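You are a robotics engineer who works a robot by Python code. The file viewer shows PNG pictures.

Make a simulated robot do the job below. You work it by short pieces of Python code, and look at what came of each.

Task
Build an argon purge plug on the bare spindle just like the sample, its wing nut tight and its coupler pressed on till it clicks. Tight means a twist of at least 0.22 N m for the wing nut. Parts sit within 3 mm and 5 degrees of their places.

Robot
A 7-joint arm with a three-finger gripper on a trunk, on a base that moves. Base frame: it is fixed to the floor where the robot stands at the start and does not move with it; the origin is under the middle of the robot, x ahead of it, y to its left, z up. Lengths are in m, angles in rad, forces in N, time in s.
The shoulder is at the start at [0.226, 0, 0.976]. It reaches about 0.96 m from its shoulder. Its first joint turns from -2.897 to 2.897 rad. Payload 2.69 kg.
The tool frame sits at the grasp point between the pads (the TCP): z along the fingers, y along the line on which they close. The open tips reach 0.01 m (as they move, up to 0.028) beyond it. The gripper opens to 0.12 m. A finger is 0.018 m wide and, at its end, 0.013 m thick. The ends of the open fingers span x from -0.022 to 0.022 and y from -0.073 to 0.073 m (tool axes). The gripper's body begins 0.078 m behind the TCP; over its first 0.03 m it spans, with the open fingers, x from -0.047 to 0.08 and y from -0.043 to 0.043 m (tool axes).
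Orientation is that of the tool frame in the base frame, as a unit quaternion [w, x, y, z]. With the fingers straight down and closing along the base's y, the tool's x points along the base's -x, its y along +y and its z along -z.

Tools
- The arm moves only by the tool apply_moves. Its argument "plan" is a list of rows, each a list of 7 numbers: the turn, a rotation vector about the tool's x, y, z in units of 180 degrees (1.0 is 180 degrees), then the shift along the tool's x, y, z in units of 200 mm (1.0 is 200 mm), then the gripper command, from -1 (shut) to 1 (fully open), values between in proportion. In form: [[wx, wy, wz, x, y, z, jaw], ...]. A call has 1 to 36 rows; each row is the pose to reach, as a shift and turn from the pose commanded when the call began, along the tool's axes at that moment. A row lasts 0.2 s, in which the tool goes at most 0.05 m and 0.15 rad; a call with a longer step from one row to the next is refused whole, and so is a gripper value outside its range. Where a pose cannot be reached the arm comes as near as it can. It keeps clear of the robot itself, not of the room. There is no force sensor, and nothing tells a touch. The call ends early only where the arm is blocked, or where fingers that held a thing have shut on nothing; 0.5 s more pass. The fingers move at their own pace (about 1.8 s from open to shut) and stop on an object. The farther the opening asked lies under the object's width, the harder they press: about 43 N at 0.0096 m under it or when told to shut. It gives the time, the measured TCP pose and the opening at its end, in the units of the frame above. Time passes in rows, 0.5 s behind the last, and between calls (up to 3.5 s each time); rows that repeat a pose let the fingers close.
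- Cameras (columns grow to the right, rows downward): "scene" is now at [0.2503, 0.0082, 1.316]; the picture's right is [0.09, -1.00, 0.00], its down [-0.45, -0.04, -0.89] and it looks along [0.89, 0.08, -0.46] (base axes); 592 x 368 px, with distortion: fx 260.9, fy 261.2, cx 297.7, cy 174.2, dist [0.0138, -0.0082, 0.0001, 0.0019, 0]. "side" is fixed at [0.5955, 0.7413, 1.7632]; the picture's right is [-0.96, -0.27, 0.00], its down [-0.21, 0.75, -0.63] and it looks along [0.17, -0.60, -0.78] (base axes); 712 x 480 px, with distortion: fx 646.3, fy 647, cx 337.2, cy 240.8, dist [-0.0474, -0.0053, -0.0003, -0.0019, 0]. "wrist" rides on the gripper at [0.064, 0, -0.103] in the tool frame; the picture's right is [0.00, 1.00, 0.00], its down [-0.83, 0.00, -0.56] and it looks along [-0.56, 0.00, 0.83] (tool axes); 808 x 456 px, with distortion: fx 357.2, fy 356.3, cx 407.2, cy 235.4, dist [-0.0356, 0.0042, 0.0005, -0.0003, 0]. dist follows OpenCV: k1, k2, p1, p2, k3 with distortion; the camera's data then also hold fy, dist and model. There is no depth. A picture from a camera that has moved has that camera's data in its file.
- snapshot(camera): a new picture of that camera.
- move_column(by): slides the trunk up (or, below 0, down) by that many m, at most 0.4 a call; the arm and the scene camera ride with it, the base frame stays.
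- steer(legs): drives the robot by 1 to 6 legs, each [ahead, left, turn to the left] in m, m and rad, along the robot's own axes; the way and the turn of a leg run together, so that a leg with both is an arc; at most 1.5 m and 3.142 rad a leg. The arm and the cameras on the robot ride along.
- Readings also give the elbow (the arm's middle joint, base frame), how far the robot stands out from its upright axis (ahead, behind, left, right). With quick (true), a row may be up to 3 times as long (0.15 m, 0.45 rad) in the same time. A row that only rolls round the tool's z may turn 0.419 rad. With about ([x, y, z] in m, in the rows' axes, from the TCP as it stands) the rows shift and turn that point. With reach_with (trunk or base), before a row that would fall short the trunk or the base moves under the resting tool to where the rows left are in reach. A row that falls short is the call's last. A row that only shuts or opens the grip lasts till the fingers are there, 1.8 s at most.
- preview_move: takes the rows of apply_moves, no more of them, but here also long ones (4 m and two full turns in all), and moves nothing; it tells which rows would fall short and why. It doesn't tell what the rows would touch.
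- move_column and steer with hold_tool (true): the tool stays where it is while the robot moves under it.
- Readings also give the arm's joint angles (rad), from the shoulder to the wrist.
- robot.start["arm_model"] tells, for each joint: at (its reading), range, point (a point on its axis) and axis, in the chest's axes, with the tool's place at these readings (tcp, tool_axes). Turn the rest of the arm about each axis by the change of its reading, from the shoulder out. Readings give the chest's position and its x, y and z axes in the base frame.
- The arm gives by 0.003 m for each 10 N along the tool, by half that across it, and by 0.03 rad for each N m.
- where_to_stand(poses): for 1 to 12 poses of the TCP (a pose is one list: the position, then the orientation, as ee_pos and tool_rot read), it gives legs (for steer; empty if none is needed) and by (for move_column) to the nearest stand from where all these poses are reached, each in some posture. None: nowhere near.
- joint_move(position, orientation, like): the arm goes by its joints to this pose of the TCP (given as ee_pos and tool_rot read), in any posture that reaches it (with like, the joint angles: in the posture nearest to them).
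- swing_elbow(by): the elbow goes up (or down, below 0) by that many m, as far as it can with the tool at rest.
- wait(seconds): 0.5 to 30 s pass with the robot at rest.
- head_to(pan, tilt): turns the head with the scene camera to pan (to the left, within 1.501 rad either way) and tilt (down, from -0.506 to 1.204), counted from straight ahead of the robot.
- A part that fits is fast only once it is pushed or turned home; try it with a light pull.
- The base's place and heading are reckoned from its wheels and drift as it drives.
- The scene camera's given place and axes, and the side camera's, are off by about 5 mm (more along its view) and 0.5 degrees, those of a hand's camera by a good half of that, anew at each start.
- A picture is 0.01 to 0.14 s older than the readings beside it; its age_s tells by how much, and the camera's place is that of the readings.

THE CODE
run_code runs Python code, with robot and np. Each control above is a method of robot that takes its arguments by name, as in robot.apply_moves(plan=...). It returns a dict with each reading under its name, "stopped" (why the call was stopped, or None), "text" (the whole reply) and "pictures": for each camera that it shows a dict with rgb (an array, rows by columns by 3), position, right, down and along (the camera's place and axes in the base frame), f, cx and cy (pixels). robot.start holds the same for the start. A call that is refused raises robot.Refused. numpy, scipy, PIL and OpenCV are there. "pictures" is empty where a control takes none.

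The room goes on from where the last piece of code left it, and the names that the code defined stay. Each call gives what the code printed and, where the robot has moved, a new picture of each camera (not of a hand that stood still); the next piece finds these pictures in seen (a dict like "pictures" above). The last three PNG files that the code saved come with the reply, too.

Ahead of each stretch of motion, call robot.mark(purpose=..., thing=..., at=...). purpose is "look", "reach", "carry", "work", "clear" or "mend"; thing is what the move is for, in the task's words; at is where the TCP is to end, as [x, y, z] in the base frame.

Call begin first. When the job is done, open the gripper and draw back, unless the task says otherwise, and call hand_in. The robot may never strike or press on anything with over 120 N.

Request:
begin()

```text
The code runs in /workdir/runs/start0.
clock: 0.0
ee_pos: [0.4804, -0.3472, 0.9996]
tool_rot: [0.002, 0.001, 1.0, 0.0]
grip_width: 0.1201
joint angles: [1.932, 1.934, -1.155, 1.801, 2.037, -1.859, 0.019]
elbow: [0.1393, -0.3233, 1.1179]
trunk travel left (down, up): [-0.553, 0.06]
robot x, y, heading: [0.0032, -0.0034, -0.002]
stands out: [0.528, 0.306, 0.306, 0.429]
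chest position: [0.1253, 0.0005, 0.9753]
chest axes: [[1.0, 0.0, 0.0], [0.0, 1.0, 0.0], [0.0, 0.0, 1.0]]
head pan, tilt: [0.087, 0.473]
at 0 s; pictures: scene, wrist, side
```

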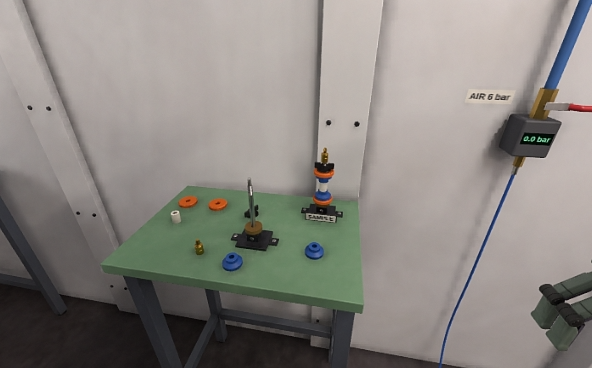

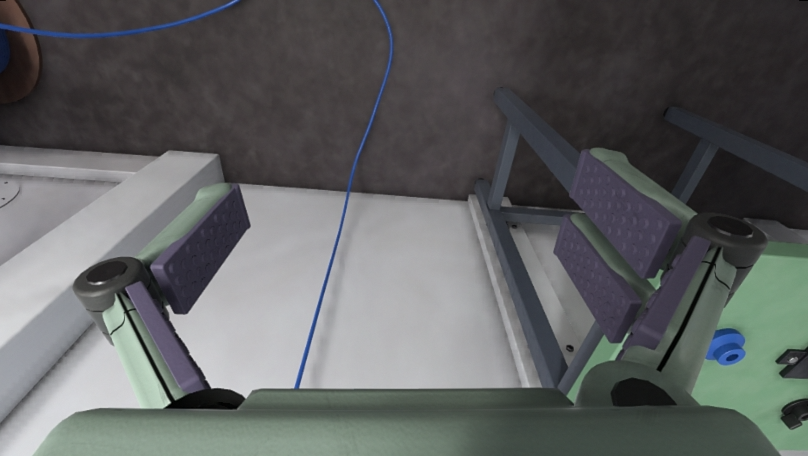

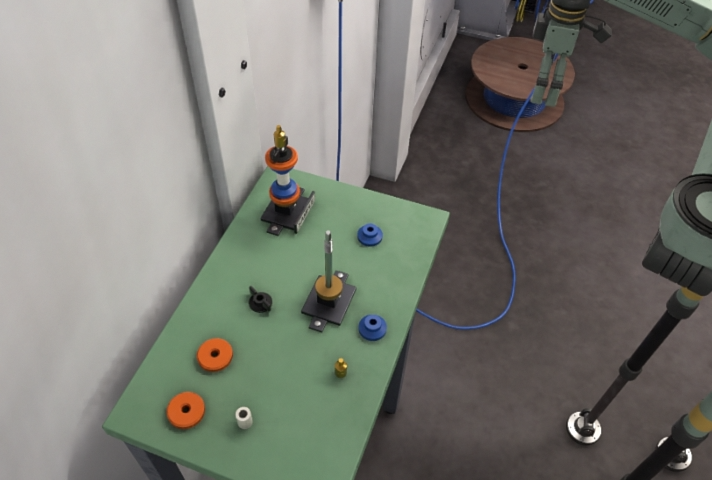

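```python
import cv2, json
from PIL import Image
st=robot.start
print(st.keys())
print({k:v for k,v in st.items() if k not in('pictures',)})
for k,p in st['pictures'].items():
    print(k,{a:b for a,b in p.items() if a!='rgb'})
def crop(p,x0,y0,x1,y1,s,name):
    im=p['rgb'] if isinstance(p,dict) else p
    c=cv2.resize(np.asarray(im)[y0:y1,x0:x1].astype(np.uint8),None,fx=s,fy=s,interpolation=cv2.INTER_CUBIC)
    Image.fromarray(c).save(name)
crop(st['pictures']['side'],230,110,410,350,5,'a.png')
crop(st['pictures']['scene'],160,135,370,285,6,'b.png')
crop(st['pictures']['side'],150,270,400,450,5,'c.png')
```

```text
dict_keys(['stopped', 'text', 'clock', 'ee_pos', 'tool_rot', 'grip_width', 'joint angles', 'elbow', 'trunk travel left (down, up)', 'robot x, y, heading', 'stands out', 'chest position', 'chest axes', 'head pan, tilt', 'pictures', 'arm_model'])
{'stopped': None, 'text': 'clock: 0.0\nee_pos: [0.4804, -0.3472, 0.9996]\ntool_rot: [0.002, 0.001, 1.0, 0.0]\ngrip_width: 0.1201\njoint angles: [1.932, 1.934, -1.155, 1.801, 2.037, -1.859, 0.019]\nelbow: [0.1393, -0.3233, 1.1179]\ntrunk travel left (down, up): [-0.553, 0.06]\nrobot x, y, heading: [0.0032, -0.0034, -0.002]\nstands out: [0.528, 0.306, 0.306, 0.429]\nchest position: [0.1253, 0.0005, 0.9753]\nchest axes: [[1.0, 0.0, 0.0], [0.0, 1.0, 0.0], [0.0, 0.0, 1.0]]\nhead pan, tilt: [0.087, 0.473]', 'clock': 0.0, 'ee_pos': [0.4804, -0.3472, 0.9996], 'tool_rot': [0.002, 0.001, 1.0, 0.0], 'grip_width': 0.1201, 'joint angles': [1.932, 1.934, -1.155, 1.801, 2.037, -1.859, 0.019], 'elbow': [0.1393, -0.3233, 1.1179], 'trunk travel left (down, up)': [-0.553, 0.06], 'robot x, y, heading': [0.0032, -0.0034, -0.002], 'stands out': [0.528, 0.306, 0.306, 0.429], 'chest position': [0.1253, 0.0005, 0.9753], 'chest axes': [[1.0,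 0.0, 0.0], [0.0, 1.0, 0.0], [0.0, 0.0, 1.0]], 'head pan, tilt': [0.087, 0.473], 'arm_model': {'at': [1.93121, 1.93365, -1.15576, 1.80153, 2.0375, -1.85825, 0.01885], 'range': [[-2.86234, 2.86234], [-1.15192, 2.16421], [-2.56563, 2.56563], [0.03491, 2.56563], [-2.86234, 2.86234], [-2.00713, 2.00713], [-3.00197, 3.00197]], 'point': [[0.1, 0.0, 0.1], [0.1, 0.0, 0.0], [0.0644, -0.0945, 0.0383], [0.0133, -0.3216, 0.1411], [0.1197, -0.3513, 0.1893], [0.3542, -0.3473, 0.2592], [0.3544, -0.3473, 0.1892]], 'axis': [[0.0, 0.0, -1.0], [-0.9358, 0.3527, 0.0], [-0.3297, -0.8748, 0.355], [-0.2627, 0.4462, 0.8555], [0.9582, 0.0163, 0.2857], [0.0168, -0.9999, 0.0006], [0.0024, -0.0006, -1.0]], 'slides': [False, False, False, False, False, False, False], 'tcp': [0.3548, -0.3474, 0.0238], 'tool_axes': [[-1.0, 0.0021, -0.0024], [0.0021, 1.0, -0.0006], [0.0024, -0.0006, -1.0]]}}
scene {'position': array([0.2503, 0.0082, 1.316 ]), 'right': array([ 0.0872, -0.9962,  0.    ]), 'down': array([-0.4545, -0.0398, -0.8899]), 'along': array([ 0.8865,  0.0776, -0.4562]), 'f': 260.9, 'cx': 297.7, 'cy': 174.2, 'fy': 261.2, 'dist': array([ 0.0138, -0.0082,  0.0001,  0.0019,  0.    ]), 'model': 'radial', 'age_s': 0.034}
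wrist {'position': array([ 0.417 , -0.3472,  1.1024]), 'right': array([-2.1e-03,  1.0e+00,  8.0e-04]), 'down': array([0.8298, 0.0013, 0.558 ]), 'along': array([ 0.558 ,  0.0018, -0.8298]), 'f': 357.2, 'cx': 407.2, 'cy': 235.4, 'fy': 356.3, 'dist': array([-0.0356,  0.0042,  0.0005, -0.0003,  0.    ]), 'model': 'radial', 'age_s': 0.042}
side {'position': array([0.5955, 0.7413, 1.7632]), 'right': array([-0.9632, -0.269 ,  0.    ]), 'down': array([-0.2094,  0.7497, -0.6278]), 'along': array([ 0.1689, -0.6047, -0.7784]), 'f': 646.3, 'cx': 337.2, 'cy': 240.8, 'fy': 647.0, 'dist': array([-0.0474, -0.0053, -0.0003, -0.0019,  0.    ]), 'model': 'radial', 'age_s': 0.031}
at 0 s; pictures: a.png, b.png, c.png
```

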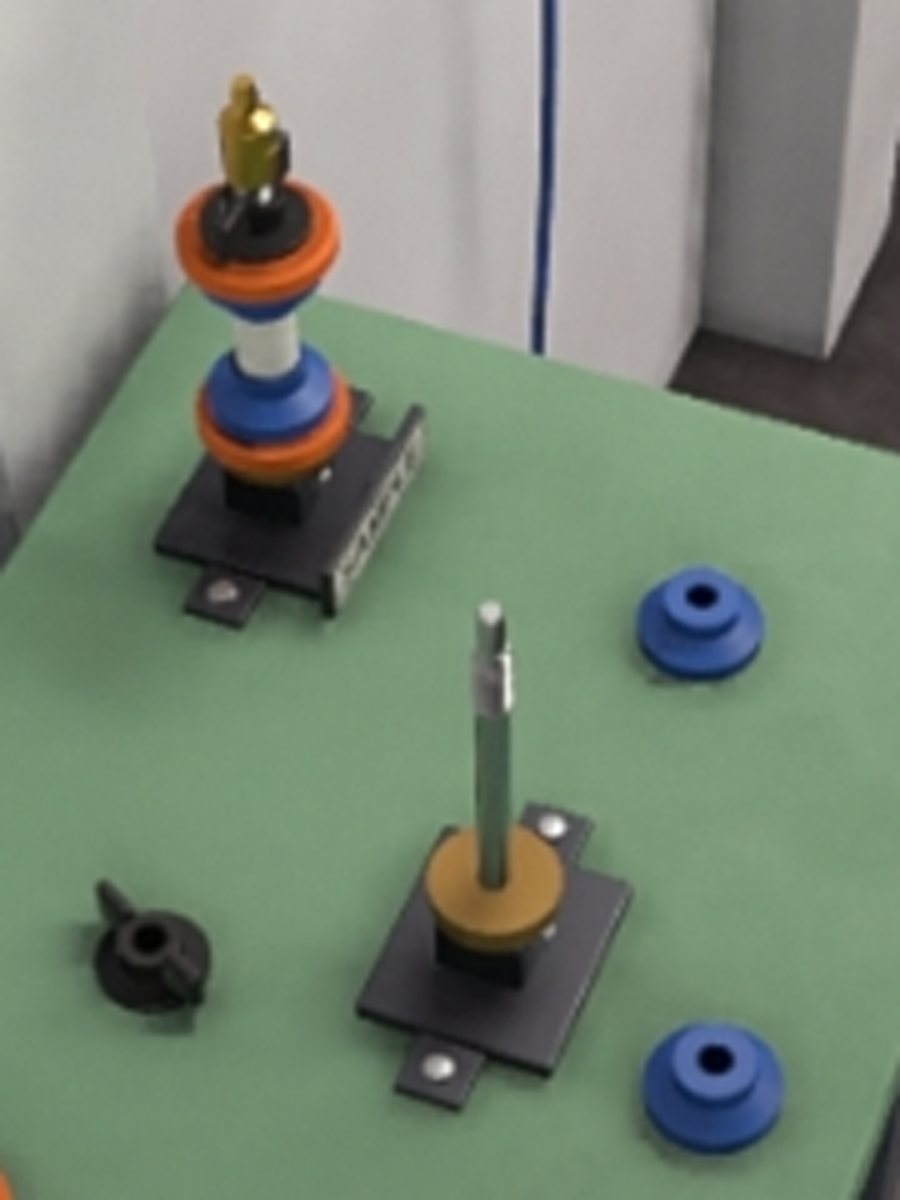

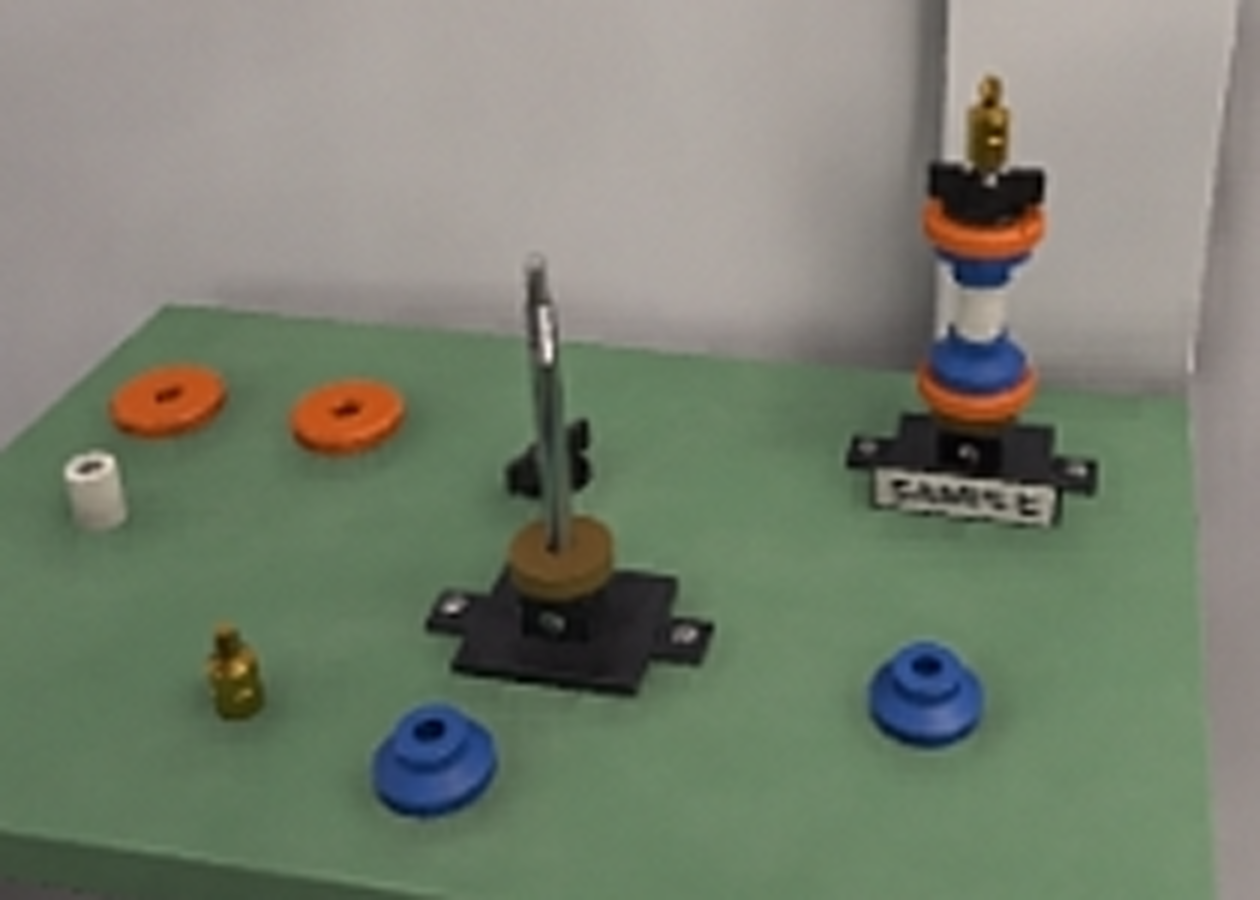

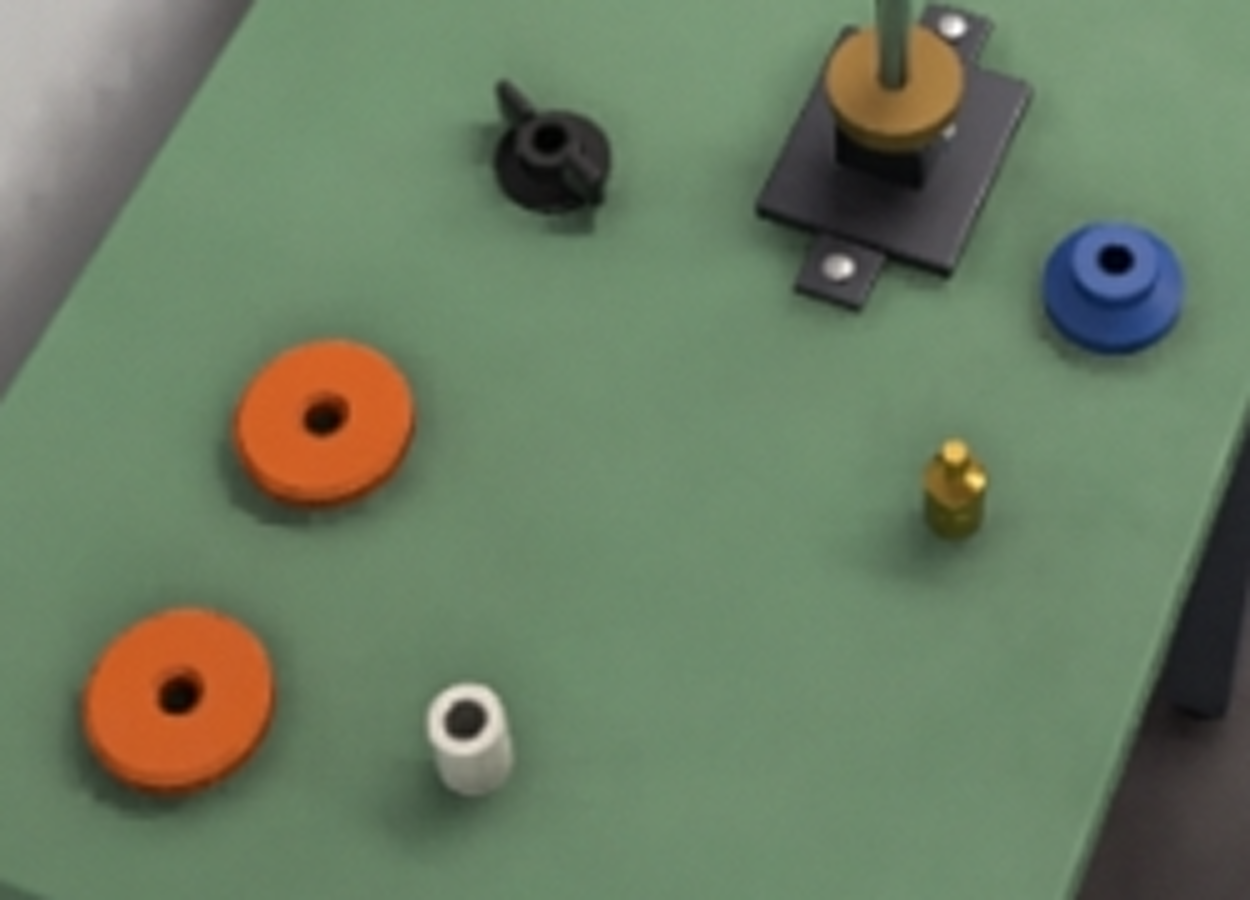

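```python
from scipy.spatial.transform import Rotation as Rot
from scipy.optimize import least_squares
def camK(p): return np.array([[p['f'],0,p['cx']],[0,p['fy'],p['cy']],[0,0,1.]])
def camR(p):
    R=np.array([p['right'],p['down'],p['along']],float)
    u,s,vt=np.linalg.svd(R); return u@vt
def ray(p,uv):
    n=cv2.undistortPoints(np.array([[uv]],float),camK(p),np.array(p['dist'],float))[0,0]
    d=camR(p).T@np.array([n[0],n[1],1.]); return np.array(p['position'],float),d/np.linalg.norm(d)
def proj(p,X):
    X=np.atleast_2d(np.array(X,float))
    c=(X-np.array(p['position']))@camR(p).T
    x=c[:,0]/c[:,2];y=c[:,1]/c[:,2];k1,k2,p1,p2,k3=p['dist'];r2=x*x+y*y
    g=1+k1*r2+k2*r2**2+k3*r2**3
    xd=x*g+2*p1*x*y+p2*(r2+2*x*x);yd=y*g+p1*(r2+2*y*y)+2*p2*x*y
    return np.stack([p['f']*xd+p['cx'],p['fy']*yd+p['cy']],1)
def tri(obs):
    A=np.zeros((3,3));b=np.zeros(3)
    for p,uv in obs:
        o,d=ray(p,uv);M=np.eye(3)-np.outer(d,d);A+=M;b+=M@o
    X=np.linalg.solve(A,b)
    return X,[np.round(proj(p,X)[0]-uv,2) for p,uv in obs]
def onz(p,uv,z):
    o,d=ray(p,uv);return o+d*(z-o[2])/d[2]
np.set_printoptions(precision=4,suppress=True)
S0=st['pictures']['scene'];D0=st['pictures']['side']
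fa=lambda u,v:(230+(u+.5)/5-.5,110+(v+.5)/5-.5)
fb=lambda u,v:(160+(u+.5)/6-.5,135+(v+.5)/6-.5)
fc=lambda u,v:(150+(u+.5)/5-.5,270+(v+.5)/5-.5)
pts={'tip':(fa(489,611),fb(535,261)),'flange':(fa(493,880),fb(561,547)),
'blueR':(fa(702,596),fb(926,665)),'blueL':(fa(715,1060),fb(430,730)),
'or1':(fc(325,414),fb(347,409)),'or2':(fc(180,692),fb(168,395)),'white':(fc(465,718),fb(91,467)),
'coupler':(fc(954,452),fb(225,632)),'samp_top':(fa(243,82),fb(990,81)),
'screw1':(fa(438,1068),fb(454,605)),'screw2':(fa(552,826),fb(685,634)),'screw3':(fa(222,591),fb(866,447)),
'tcorner':((449,212),(363.5,305)),'tcornerB':((104,427),fb(166,305))}
for k,(a,b) in pts.items():
    print(k,*tri([(D0,np.array(a)),(S0,np.array(b))]))
```

```text
tip [0.7704 0.1656 1.0351] [array([0.49, 1.39]), array([ 0.63, -0.7 ])]
flange [0.7703 0.166  0.8984] [array([0.65, 1.39]), array([ 0.68, -0.75])]
blueR [0.738  0.0103 0.8744] [array([0.35, 0.92]), array([ 0.46, -0.57])]
blueL [0.6866 0.1985 0.8746] [array([0.9 , 1.51]), array([ 0.89, -0.96])]
or1 [0.9119 0.3157 0.8669] [array([0.89, 1.87]), array([ 0.76, -0.77])]
or2 [0.9173 0.4143 0.867 ] [array([1.19, 2.28]), array([ 0.94, -0.86])]
white [0.8284 0.4057 0.8846] [array([1.37, 2.34]), array([ 1.12, -0.99])]
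coupler [0.7148 0.2887 0.8923] [array([1.28, 2.05]), array([ 1.19, -1.15])]
samp_top [ 0.904  -0.0071  1.0619] [array([0.1 , 0.78]), array([ 0.3 , -0.37])]
screw1 [0.7741 0.2173 0.8606] [array([0.87, 1.65]), array([ 0.82, -0.88])]
screw2 [0.7647 0.1134 0.8601] [array([0.65, 1.42]), array([ 0.7 , -0.82])]
screw3 [0.9085 0.0452 0.8613] [array([0.42, 1.34]), array([ 0.54, -0.65])]
tcorner [ 0.6081 -0.0933  0.8463] [array([0.39, 0.93]), array([ 0.57, -0.8 ])]
tcornerB [1.0258 0.4706 0.8564] [array([0.79, 1.65]), array([ 0.58, -0.54])]
at 0 s; pictures: none, as the robot has not moved
```

```python
am=st['arm_model']
AT=np.array(am['at']);RNG=np.array(am['range']);PT=np.array(am['point']);AX=np.array(am['axis']);AX/=np.linalg.norm(AX,axis=1)[:,None]
TA=np.array(am['tool_axes']).T
def fk(q):
    R=np.eye(3);t=np.zeros(3);P=[]
    for i in range(7):
        P.append(R@PT[i]+t)
        Ri=Rot.from_rotvec(AX[i]*(q[i]-AT[i])).as_matrix()
        t=R@(PT[i]-Ri@PT[i])+t;R=R@Ri
    return R@np.array(am['tcp'])+t,R@TA,np.array(P)
def Rdown(yaw):  # yaw about base z from default
    return Rot.from_euler('z',yaw,degrees=True).as_matrix()@np.diag([-1.,1,-1])
def Rhor(psi,roll,pitch=0):
    # fingers along heading psi, pitched down by pitch; roll 0 = camera up
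    z=np.array([1.,0,0]);x=np.array([0,0,1.]);y=np.cross(z,x)
    return Rot.from_euler('z',psi,degrees=True).as_matrix()@Rot.from_euler('y',pitch,degrees=True).as_matrix()@np.array([x,y,z]).T@Rot.from_euler('z',roll,degrees=True).as_matrix()
def quat(R):
    x,y,z,w=Rot.from_matrix(R).as_quat();return [w,x,y,z]
def Rq(q): return Rot.from_quat([q[1],q[2],q[3],q[0]]).as_matrix()
def ik(p,R,q0,chest,w=0.01):
    def f(q):
        a,b,_=fk(q)
        return np.r_[(a+chest-p),0.3*Rot.from_matrix(b@R.T).as_rotvec(),w*(q-q0)]
    r=least_squares(f,np.clip(q0,RNG[:,0]+1e-3,RNG[:,1]-1e-3),bounds=(RNG[:,0],RNG[:,1]))
    return r.x,np.linalg.norm(r.fun[:6])
print(fk(np.zeros(7)))
T={'or1':(0.912,0.316,0.88),'sp':(0.77,0.166,1.10),'spl':(0.77,0.166,0.96),'bL':(0.687,0.199,0.88),'wh':(0.828,0.406,0.88),'bR':(0.738,0.01,0.88),'or2':(0.917,0.414,0.88),'or2h':(0.917,0.414,1.0),'cp':(0.715,0.289,0.88)}
for b in [(0.10,0.2),(0.10,0.3),(0.15,0.25)]:
    ch=np.array([0.1253+b[0],b[1],0.9753]);print(b)
    for k,p in T.items():
        q,e=ik(np.array(p),Rdown(0),AT,ch)
        print(' ',k,q.round(2),round(e,4),(fk(q)[2][3]+ch).round(2))
    q0,_=ik(np.array(T['sp']),Rdown(0),AT,ch)
    for psi in (0,30,60,90):
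        q,e=ik(np.array([0.77,0.166,0.97]),Rhor(psi,180),q0,ch)
        print('  hor',psi,q.round(2),round(e,4),(fk(q)[2][3]+ch).round(2))
print(robot.where_to_stand(poses=[list(p)+quat(Rdown(0)) for p in T.values()]+[[0.77,0.166,0.97]+quat(Rhor(45,180)),[0.77,0.166,0.97]+quat(Rhor(45,0))])['text'])
def snap(cam,n=1):
    ims=[]
    for i in range(n):
        r=robot.snapshot(camera=cam);p=r['pictures'][cam];ims.append(np.asarray(p['rgb'],float))
    p=dict(p);p['rgb']=np.mean(ims,0).round().astype(np.uint8);p['read']={k:v for k,v in r.items() if k!='pictures'}
    return p
p=snap('side',1);print(p['read'])
crop(p,255,118,315,225,10,'a.png')
crop(p,350,305,395,345,20,'b.png')
crop(S0,305,142,345,215,14,'c.png')
```

```text
(array([ 0.1001, -0.    , -0.9554]), array([[-1.    ,  0.0001,  0.0002],
       [ 0.0001,  1.    , -0.0001],
       [-0.0002, -0.0001, -1.    ]]), array([[ 0.1   ,  0.    ,  0.1   ],
       [ 0.1   ,  0.    ,  0.    ],
       [ 0.1   ,  0.    , -0.108 ],
       [ 0.1353, -0.    , -0.36  ],
       [ 0.1   , -0.0001, -0.4752],
       [ 0.1   , -0.    , -0.72  ],
       [ 0.1   , -0.    , -0.79  ]]))
(0.1, 0.2)
  or1 [ 0.48  1.83 -1.53  1.31  1.81 -1.68  0.85] 0.0008 [0.65 0.07 1.07]
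  sp [ 1.02  2.16 -1.17  1.51  2.18 -1.93  0.73] 0.0006 [ 0.5  -0.03  1.19]
  spl [ 1.12  2.1  -1.37  1.82  2.13 -1.61  0.77] 0.0005 [ 0.49 -0.06  1.16]
  bL [ 1.23  2.06 -1.38  2.2   2.08 -1.42  0.99] 0.0007 [ 0.46 -0.08  1.15]
  wh [ 0.43  1.89 -1.53  1.56  1.89 -1.61  1.15] 0.0008 [0.65 0.09 1.09]
  bR [ 1.43  1.87 -1.41  1.9   1.91 -1.62  0.5 ] 0.0003 [ 0.41 -0.13  1.09]
  or2 [ 0.24  1.81 -1.54  1.14  1.78 -1.7   0.92] 0.001 [0.67 0.15 1.06]
  or2h [ 0.14  1.98 -1.5   0.9   1.85 -1.87  0.81] 0.0017 [0.66 0.19 1.12]
  cp [ 0.92  2.07 -1.45  2.09  2.06 -1.43  1.16] 0.0008 [ 0.54 -0.03  1.15]
  hor 0 [ 1.45  1.06 -1.42  2.57  0.13 -1.07  0.99] 0.0594 [ 0.4  -0.11  0.81]
  hor 30 [ 1.74  0.89 -1.33  2.53  1.18 -0.68  0.09] 0.0016 [ 0.31 -0.09  0.76]
  hor 60 [ 1.41  0.72 -0.92  2.15  1.95 -1.15 -0.62] 0.0011 [ 0.39 -0.04  0.72]
  hor 90 [ 1.09  0.85 -0.75  1.73  2.31 -1.57 -0.87] 0.0008 [ 0.48 -0.04  0.76]
(0.1, 0.3)
  or1 [ 0.68  1.83 -1.51  1.37  1.81 -1.67  0.71] 0.0007 [0.62 0.11 1.07]
  sp [ 1.19  2.16 -1.21  1.44  2.16 -1.94  0.47] 0.0005 [0.46 0.04 1.19]
  spl [ 1.28  2.03 -1.36  1.76  2.06 -1.68  0.56] 0.0004 [0.45 0.   1.14]
  bL [ 1.45  1.97 -1.36  2.16  2.01 -1.52  0.74] 0.0005 [ 0.4  -0.02  1.12]
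  wh [ 0.67  1.91 -1.51  1.68  1.91 -1.59  1.02] 0.0007 [0.61 0.12 1.1 ]
  bR [ 1.5   1.82 -1.43  1.72  1.84 -1.67  0.25] 0.0002 [ 0.38 -0.04  1.07]
  or2 [ 0.47  1.83 -1.53  1.29  1.81 -1.68  0.83] 0.0008 [0.65 0.17 1.07]
  or2h [ 0.4   2.   -1.48  1.07  1.91 -1.84  0.74] 0.0012 [0.64 0.21 1.13]
  cp [ 1.18  2.02 -1.41  2.12  2.03 -1.47  0.95] 0.0006 [0.48 0.01 1.14]
  hor 0 [ 1.76  0.76 -1.28  2.57  0.58 -0.92  0.44] 0.0216 [0.31 0.04 0.72]
  hor 30 [ 1.82  0.82 -1.17  2.33  1.63 -0.81 -0.35] 0.0012 [0.29 0.03 0.74]
  hor 60 [ 1.47  0.81 -0.86  1.92  2.15 -1.3  -0.78] 0.0009 [0.38 0.03 0.74]
  hor 90 [ 1.18  0.98 -0.77  1.49  2.44 -1.75 -0.98] 0.0007 [0.47 0.02 0.8 ]
(0.15, 0.25)
  or1 [ 0.7   1.87 -1.51  1.57  1.87 -1.63  0.89] 0.0006 [0.66 0.06 1.08]
  sp [ 1.26  2.16 -1.08  1.65  2.25 -1.92  0.66] 0.0005 [ 0.49 -0.02  1.19]
  spl [ 1.36  2.11 -1.3   1.96  2.17 -1.59  0.68] 0.0004 [ 0.47 -0.04  1.17]
  bL [ 1.49  2.07 -1.3   2.34  2.11 -1.41  0.88] 0.0006 [ 0.44 -0.06  1.15]
  wh [ 0.63  1.96 -1.51  1.82  1.97 -1.53  1.19] 0.0008 [0.66 0.08 1.12]
  bR [ 1.62  1.85 -1.38  1.97  1.91 -1.63  0.39] 0.0003 [ 0.39 -0.1   1.08]
  or2 [ 0.47  1.86 -1.53  1.46  1.86 -1.64  1.01] 0.0007 [0.7  0.13 1.08]
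  or2h [ 0.41  2.04 -1.48  1.27  2.   -1.79  0.92] 0.0009 [0.68 0.15 1.14]
  cp [ 1.17  2.14 -1.37  2.26  2.13 -1.35  1.08] 0.0008 [ 0.52 -0.01  1.18]
  hor 0 [ 1.8   0.78 -1.3   2.57  0.72 -0.84  0.37] 0.0839 [ 0.35 -0.01  0.73]
  hor 30 [ 1.98  0.81 -1.29  2.55  1.54 -0.78 -0.2 ] 0.0016 [ 0.3  -0.01  0.73]
  hor 60 [ 1.56  0.69 -0.89  2.17  2.08 -1.28 -0.65] 0.001 [0.41 0.01 0.71]
  hor 90 [ 1.25  0.83 -0.76  1.78  2.4  -1.66 -0.84] 0.0007 [ 0.49 -0.01  0.75]
legs: [[0.225, 0.225, 0.0]]
by: 0.0
{'stopped': None, 'text': 'taken', 'taken': ''}
at 0 s; pictures: scene, wrist, side, a.png, b.png, c.png
```

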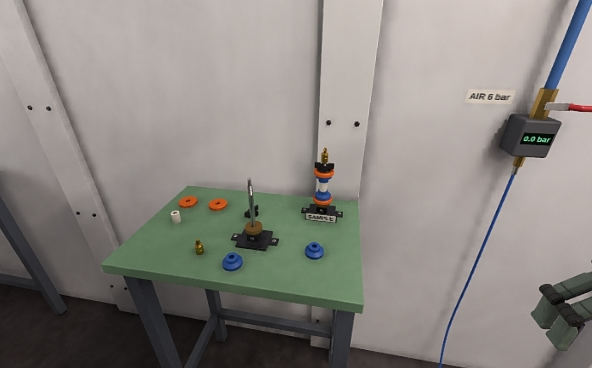

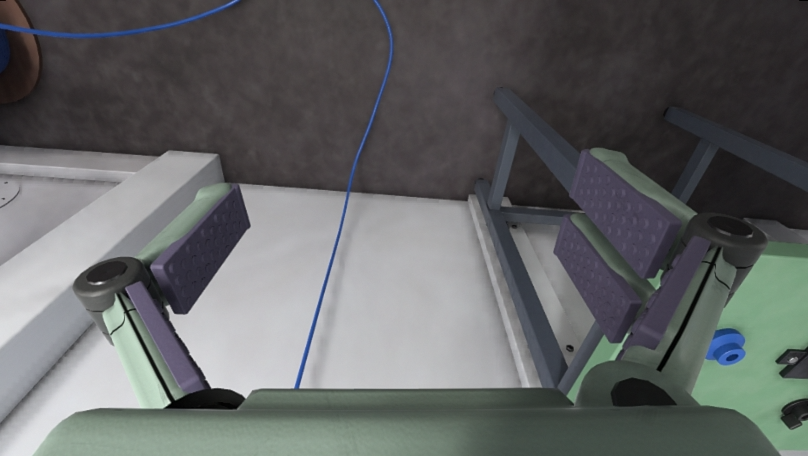

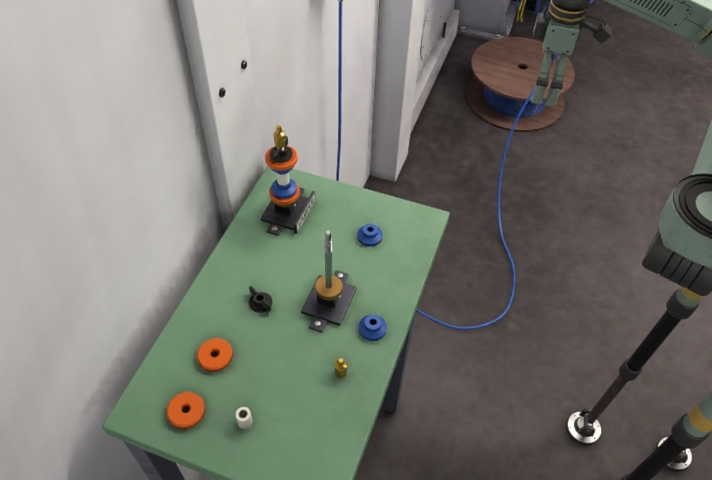

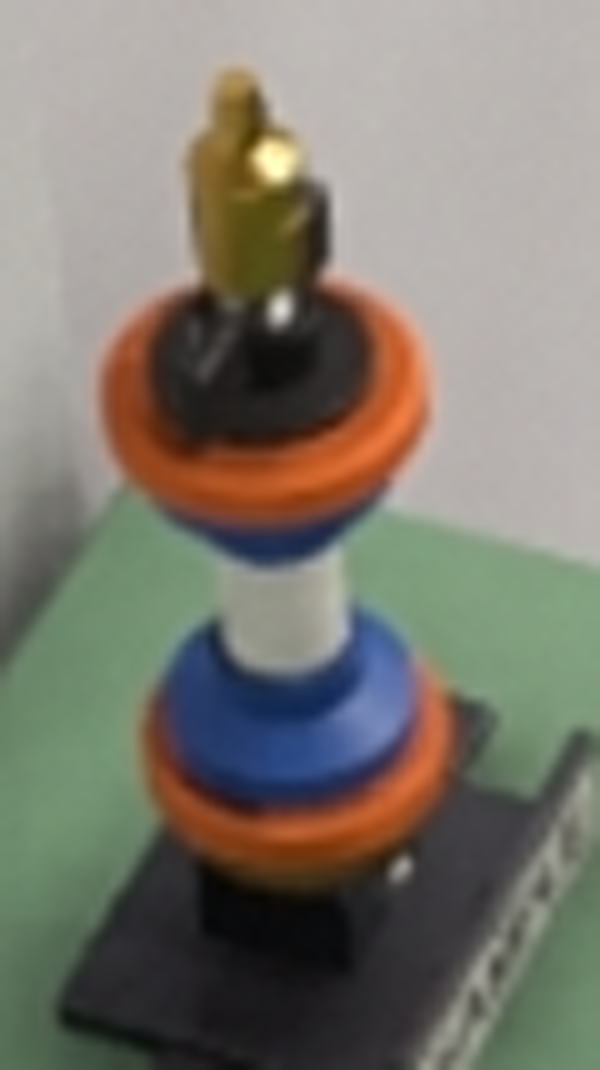

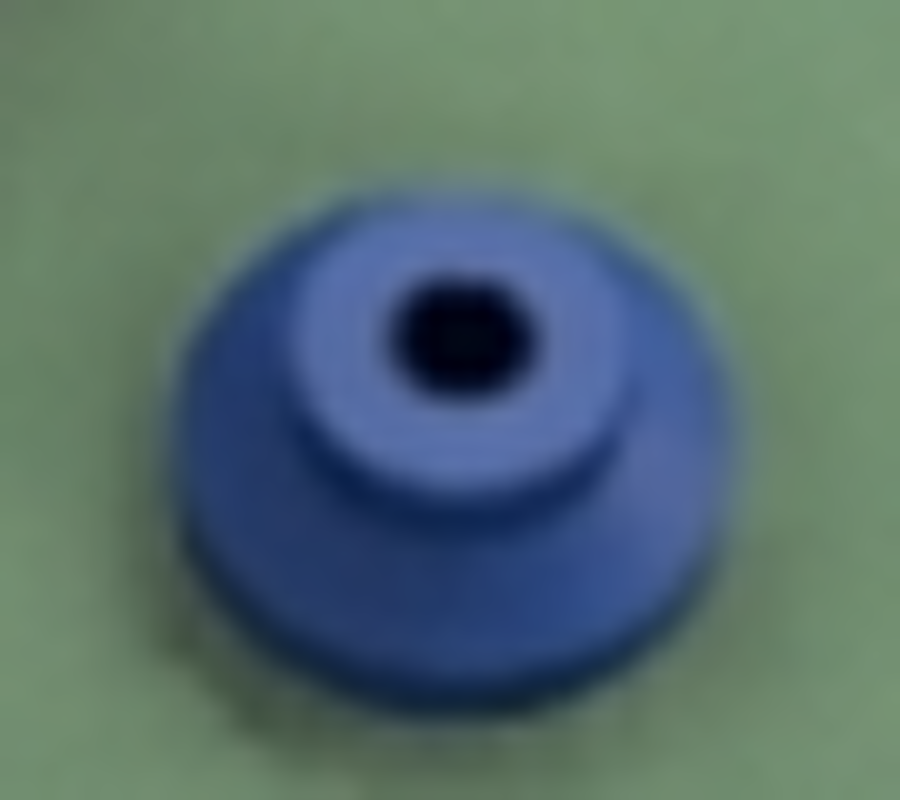

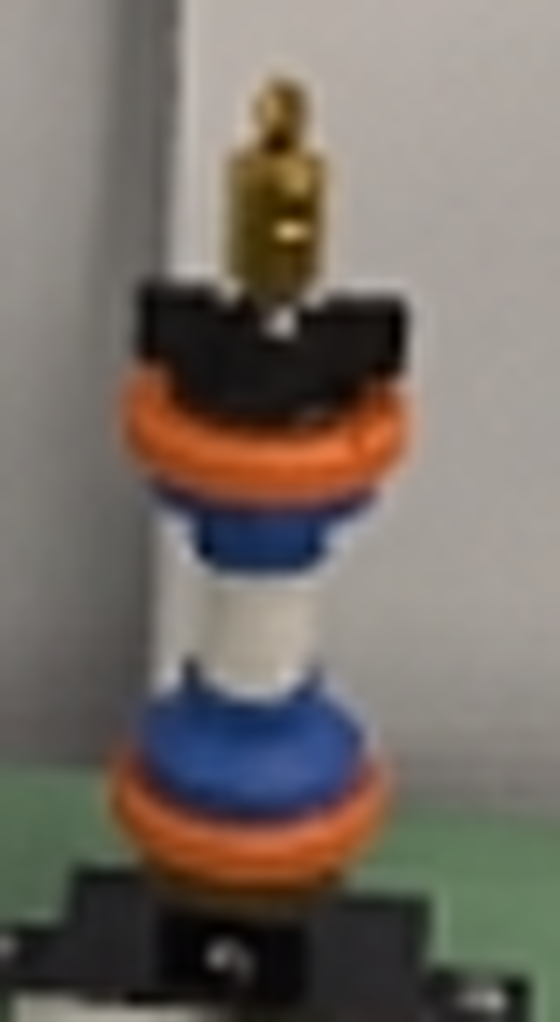

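```python
robot.mark(purpose='reach',thing='first orange seal disc',at=[0.912,0.316,0.88])
r=robot.move_column(by=0.05);print(r['text'])
r=robot.steer(legs=[[0.10,0.25,0.0]]);print(r['text']);print(r['pictures'].keys())
LAST=r
```

```text
clock: 1.2
ee_pos: [0.4803, -0.3484, 1.0505]
tool_rot: [0.002, 0.001, 1.0, 0.0]
grip_width: 0.1201
joint angles: [1.932, 1.936, -1.157, 1.799, 2.039, -1.857, 0.017]
elbow: [0.141, -0.3196, 1.1682]
trunk travel left (down, up): [-0.603, 0.01]
robot x, y, heading: [0.0032, -0.0034, -0.002]
stands out: [0.528, 0.306, 0.306, 0.429]
chest position: [0.126, -0.0007, 1.0263]
chest axes: [[1.0, 0.0, -0.0001], [0.0, 1.0, 0.0], [0.0001, 0.0, 1.0]]
head pan, tilt: [0.087, 0.473]
clock: 4.3
ee_pos: [0.5816, -0.0985, 1.051]
tool_rot: [0.001, 0.002, 1.0, -0.002]
grip_width: 0.1201
joint angles: [1.885, 1.845, -1.089, 1.799, 1.972, -1.951, 0.063]
elbow: [0.2497, -0.0881, 1.1361]
trunk travel left (down, up): [-0.603, 0.01]
robot x, y, heading: [0.1002, 0.2494, -0.002]
stands out: [0.528, 0.306, 0.306, 0.428]
chest position: [0.2255, 0.2503, 1.0264]
chest axes: [[1.0, -0.0018, -0.0005], [0.0018, 1.0, -0.0014], [0.0006, 0.0014, 1.0]]
head pan, tilt: [0.087, 0.475]
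dict_keys([])
at 4 s; pictures: scene, wrist, side
```

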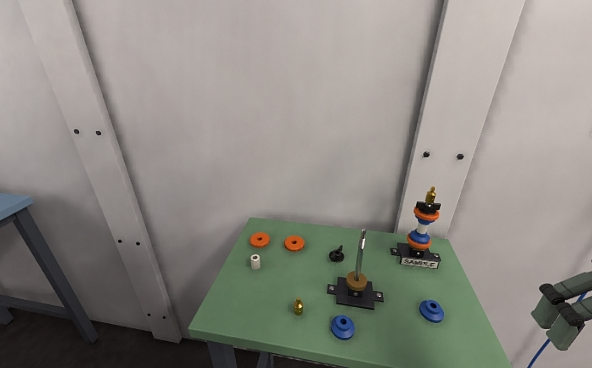

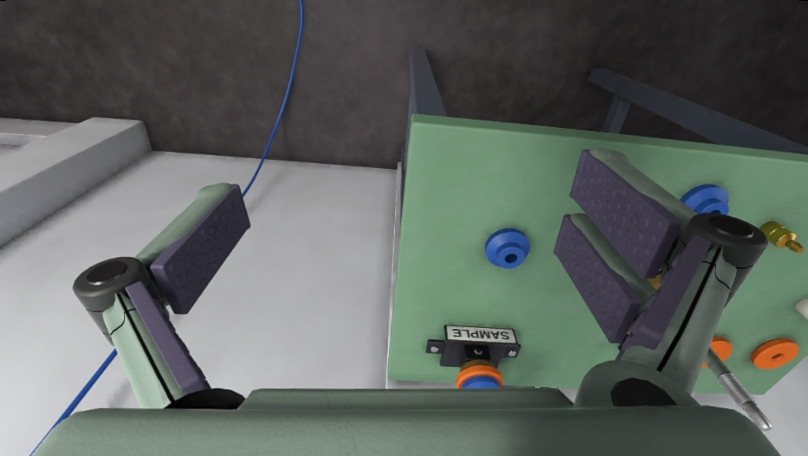

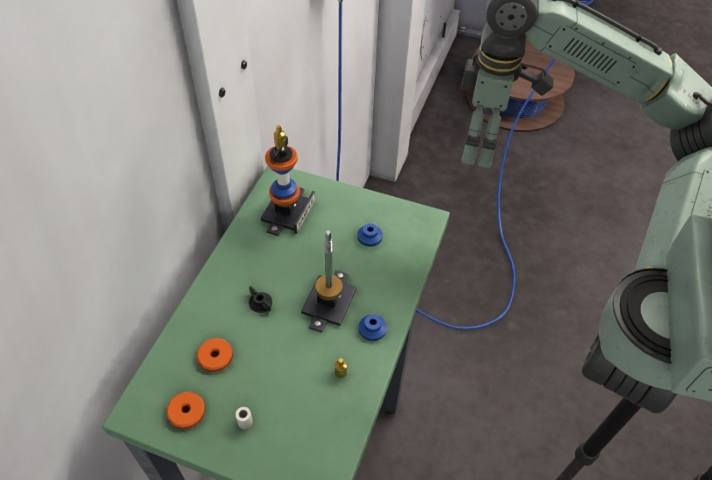

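```python
from scipy.spatial.transform import Slerp
from scipy.ndimage import gaussian_filter1d
V={}
V['w1']=seen['wrist'];V['s1']=seen['scene'];V['d1']=seen['side']
CMD=[np.array(LAST['ee_pos']),Rq(LAST['tool_rot']),0.12]
def jw(w): return float(np.clip(w/0.06-1,-1,1))
def path(wps,v=0.2,w=0.6,wr=1.7,smooth=0.12,start=None):
    """wps: list of dict(p,R,g,v). returns list of (p,R,g) at 0.2 s"""
    p0,R0,g0=start or CMD
    P=[np.array(p0,float)];Rs=[R0];G=[g0];Tt=[0.]
    for k in wps:
        p=np.array(k.get('p',P[-1]),float);R=k.get('R',Rs[-1]);g=k.get('g',G[-1])
        rv=Rot.from_matrix(Rs[-1].T@R).as_rotvec();d=np.linalg.norm(p-P[-1])
        ww=k.get('w',w)
        t=max(d/k.get('v',v),np.linalg.norm(rv)/ww,k.get('t',0.05))
        P.append(p);Rs.append(R);G.append(g);Tt.append(Tt[-1]+t)
    dt=0.01;pad=2.2*smooth
    ts=np.arange(-pad,Tt[-1]+pad+dt,dt);tc=np.clip(ts,0,Tt[-1])
    Pp=np.array([np.interp(tc,Tt,np.array(P)[:,i]) for i in range(3)]).T
    Q=Slerp(Tt,Rot.from_matrix(Rs))(tc).as_quat()
    for i in range(1,len(Q)):
        if Q[i]@Q[i-1]<0:Q[i]*=-1
    Gg=np.interp(tc,Tt,G)
    Pp=gaussian_filter1d(Pp,smooth/dt,axis=0,mode='nearest',truncate=2.2);Q=gaussian_filter1d(Q,smooth/dt,axis=0,mode='nearest',truncate=2.2)
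    n=int(np.ceil((ts[-1]-ts[0])/0.2));idx=np.round(np.linspace(0,len(ts)-1,n+1)[1:]).astype(int)
    out=[(Pp[i],Rot.from_quat(Q[i]).as_matrix(),Gg[i]) for i in idx]
    out[-1]=(P[-1],Rs[-1],G[-1])
    return out
def torows(seq,base=None):
    p0,R0,_=base or CMD
    return [[float(x) for x in np.r_[Rot.from_matrix(R0.T@R).as_rotvec()/np.pi,R0.T@(p-p0)/0.2,jw(g)]] for p,R,g in seq]
LOG=[]
def report(r):
    e=np.array(r['ee_pos'])-CMD[0];er=Rot.from_matrix(Rq(r['tool_rot'])@CMD[1].T).as_rotvec()
    print('t',r['clock'],'pos',r['ee_pos'],'err mm',(e*1000).round(1),'rot err',er.round(4),'grip',r['grip_width'],'stopped',r['stopped'])
    print('   q',r['joint angles'],'elbow',r['elbow'],'chest',r['chest position'])
def run(seq):
    global LAST
    while seq:
        part,seq=seq[:36],seq[36:]
        r=robot.apply_moves(plan=torows(part));LAST=r
        CMD[:]=list(part[-1]);LOG.append((list(CMD),{k:v for k,v in r.items() if k!='pictures'}));report(r)
        if r['stopped']: print(r['text']);break
    return r
def go(wps,**k): return run(path(wps,**k))
r=go([dict(p=[0.76,0.10,1.10],R=Rdown(0))]);print(r['text'],r['pictures'].keys())
```

```text
t 6.7 pos [0.7566, 0.0994, 1.1003] err mm [-3.4 -0.6  0.3] rot err [-0.002 -0.002 -0.006] grip 0.1201 stopped None
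   q [1.258, 2.042, -1.178, 1.6, 2.082, -1.904, 0.529] elbow [0.4537, -0.0394, 1.2031] chest [0.2247, 0.2486, 1.0262]
clock: 6.7
ee_pos: [0.7566, 0.0994, 1.1003]
tool_rot: [0.001, 0.003, 1.0, -0.001]
grip_width: 0.1201
joint angles: [1.258, 2.042, -1.178, 1.6, 2.082, -1.904, 0.529]
elbow: [0.4537, -0.0394, 1.2031]
joints allow a turn about the tool's z of: [0.175, -3.491]
trunk travel left (down, up): [-0.603, 0.01]
robot x, y, heading: [0.0977, 0.2493, 0.004]
stands out: [0.708, 0.306, 0.306, 0.363]
chest position: [0.2247, 0.2486, 1.0262]
chest axes: [[1.0, -0.0019, 0.0001], [0.0019, 1.0, 0.0], [-0.0001, 0.0, 1.0]]
head pan, tilt: [0.087, 0.473] dict_keys([])
at 7 s; pictures: scene, wrist, side
```

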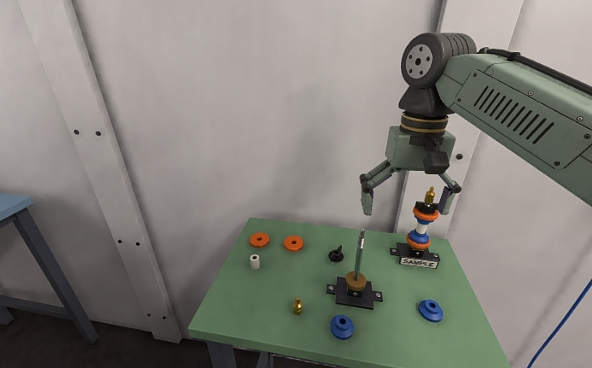

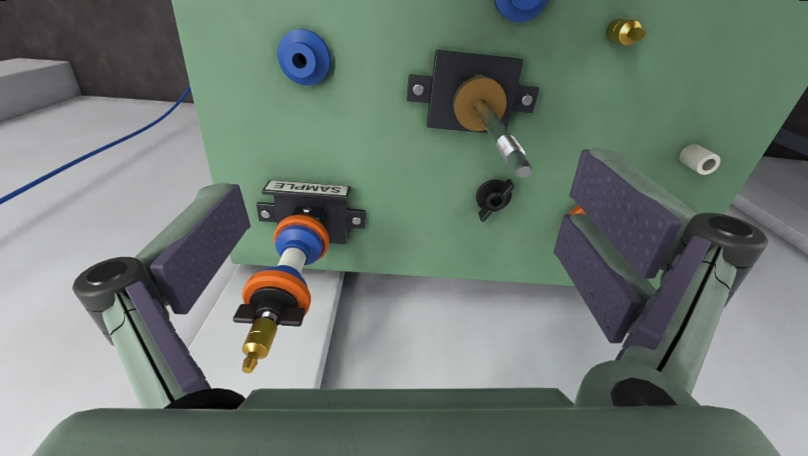

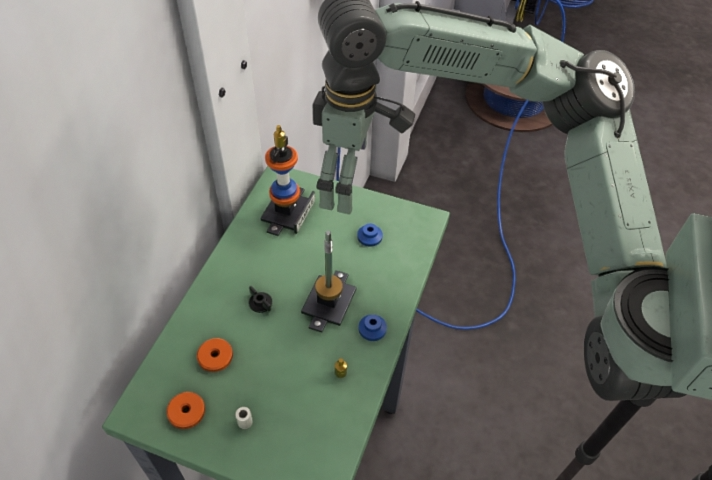

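```python
def keep(name):
    for c,l in (('wrist','w'),('scene','s'),('side','d')):
        p=dict(seen[c]);p['cmd']=[CMD[0].copy(),CMD[1].copy(),CMD[2]];p['read']={k:v for k,v in LAST.items() if k not in('pictures','text')};V[l+name]=p
keep('2')
print({a:b for a,b in seen['wrist'].items() if a!='rgb'})
print(robot.preview_move(plan=[[0,0,0.25,0,0,0,1],[0,0,0.5,0,0,0,1],[0,0,0.75,0,0,0,1]])['text'])
print(robot.preview_move(plan=[[0,0,-0.25,0,0,0,1],[0,0,-0.5,0,0,0,1],[0,0,-0.95,0,0,0,1]])['text'])
crop(V['w2'],215,170,385,390,5,'a.png')
crop(V['w2'],400,0,660,230,5,'b.png')
crop(V['s2'],320,170,460,345,7,'c.png')
```

```text
{'position': array([0.694 , 0.0982, 1.2037]), 'right': array([-0.0001,  1.    ,  0.0001]), 'down': array([0.8299, 0.0001, 0.558 ]), 'along': array([ 0.558 ,  0.0001, -0.8299]), 'f': 357.2, 'cx': 407.2, 'cy': 235.4, 'fy': 356.3, 'dist': array([-0.0356,  0.0042,  0.0005, -0.0003,  0.    ]), 'model': 'radial', 'age_s': 0.023}
every row is in reach
every row is in reach
at 7 s; pictures: scene, wrist, side, a.png, b.png, c.png
```

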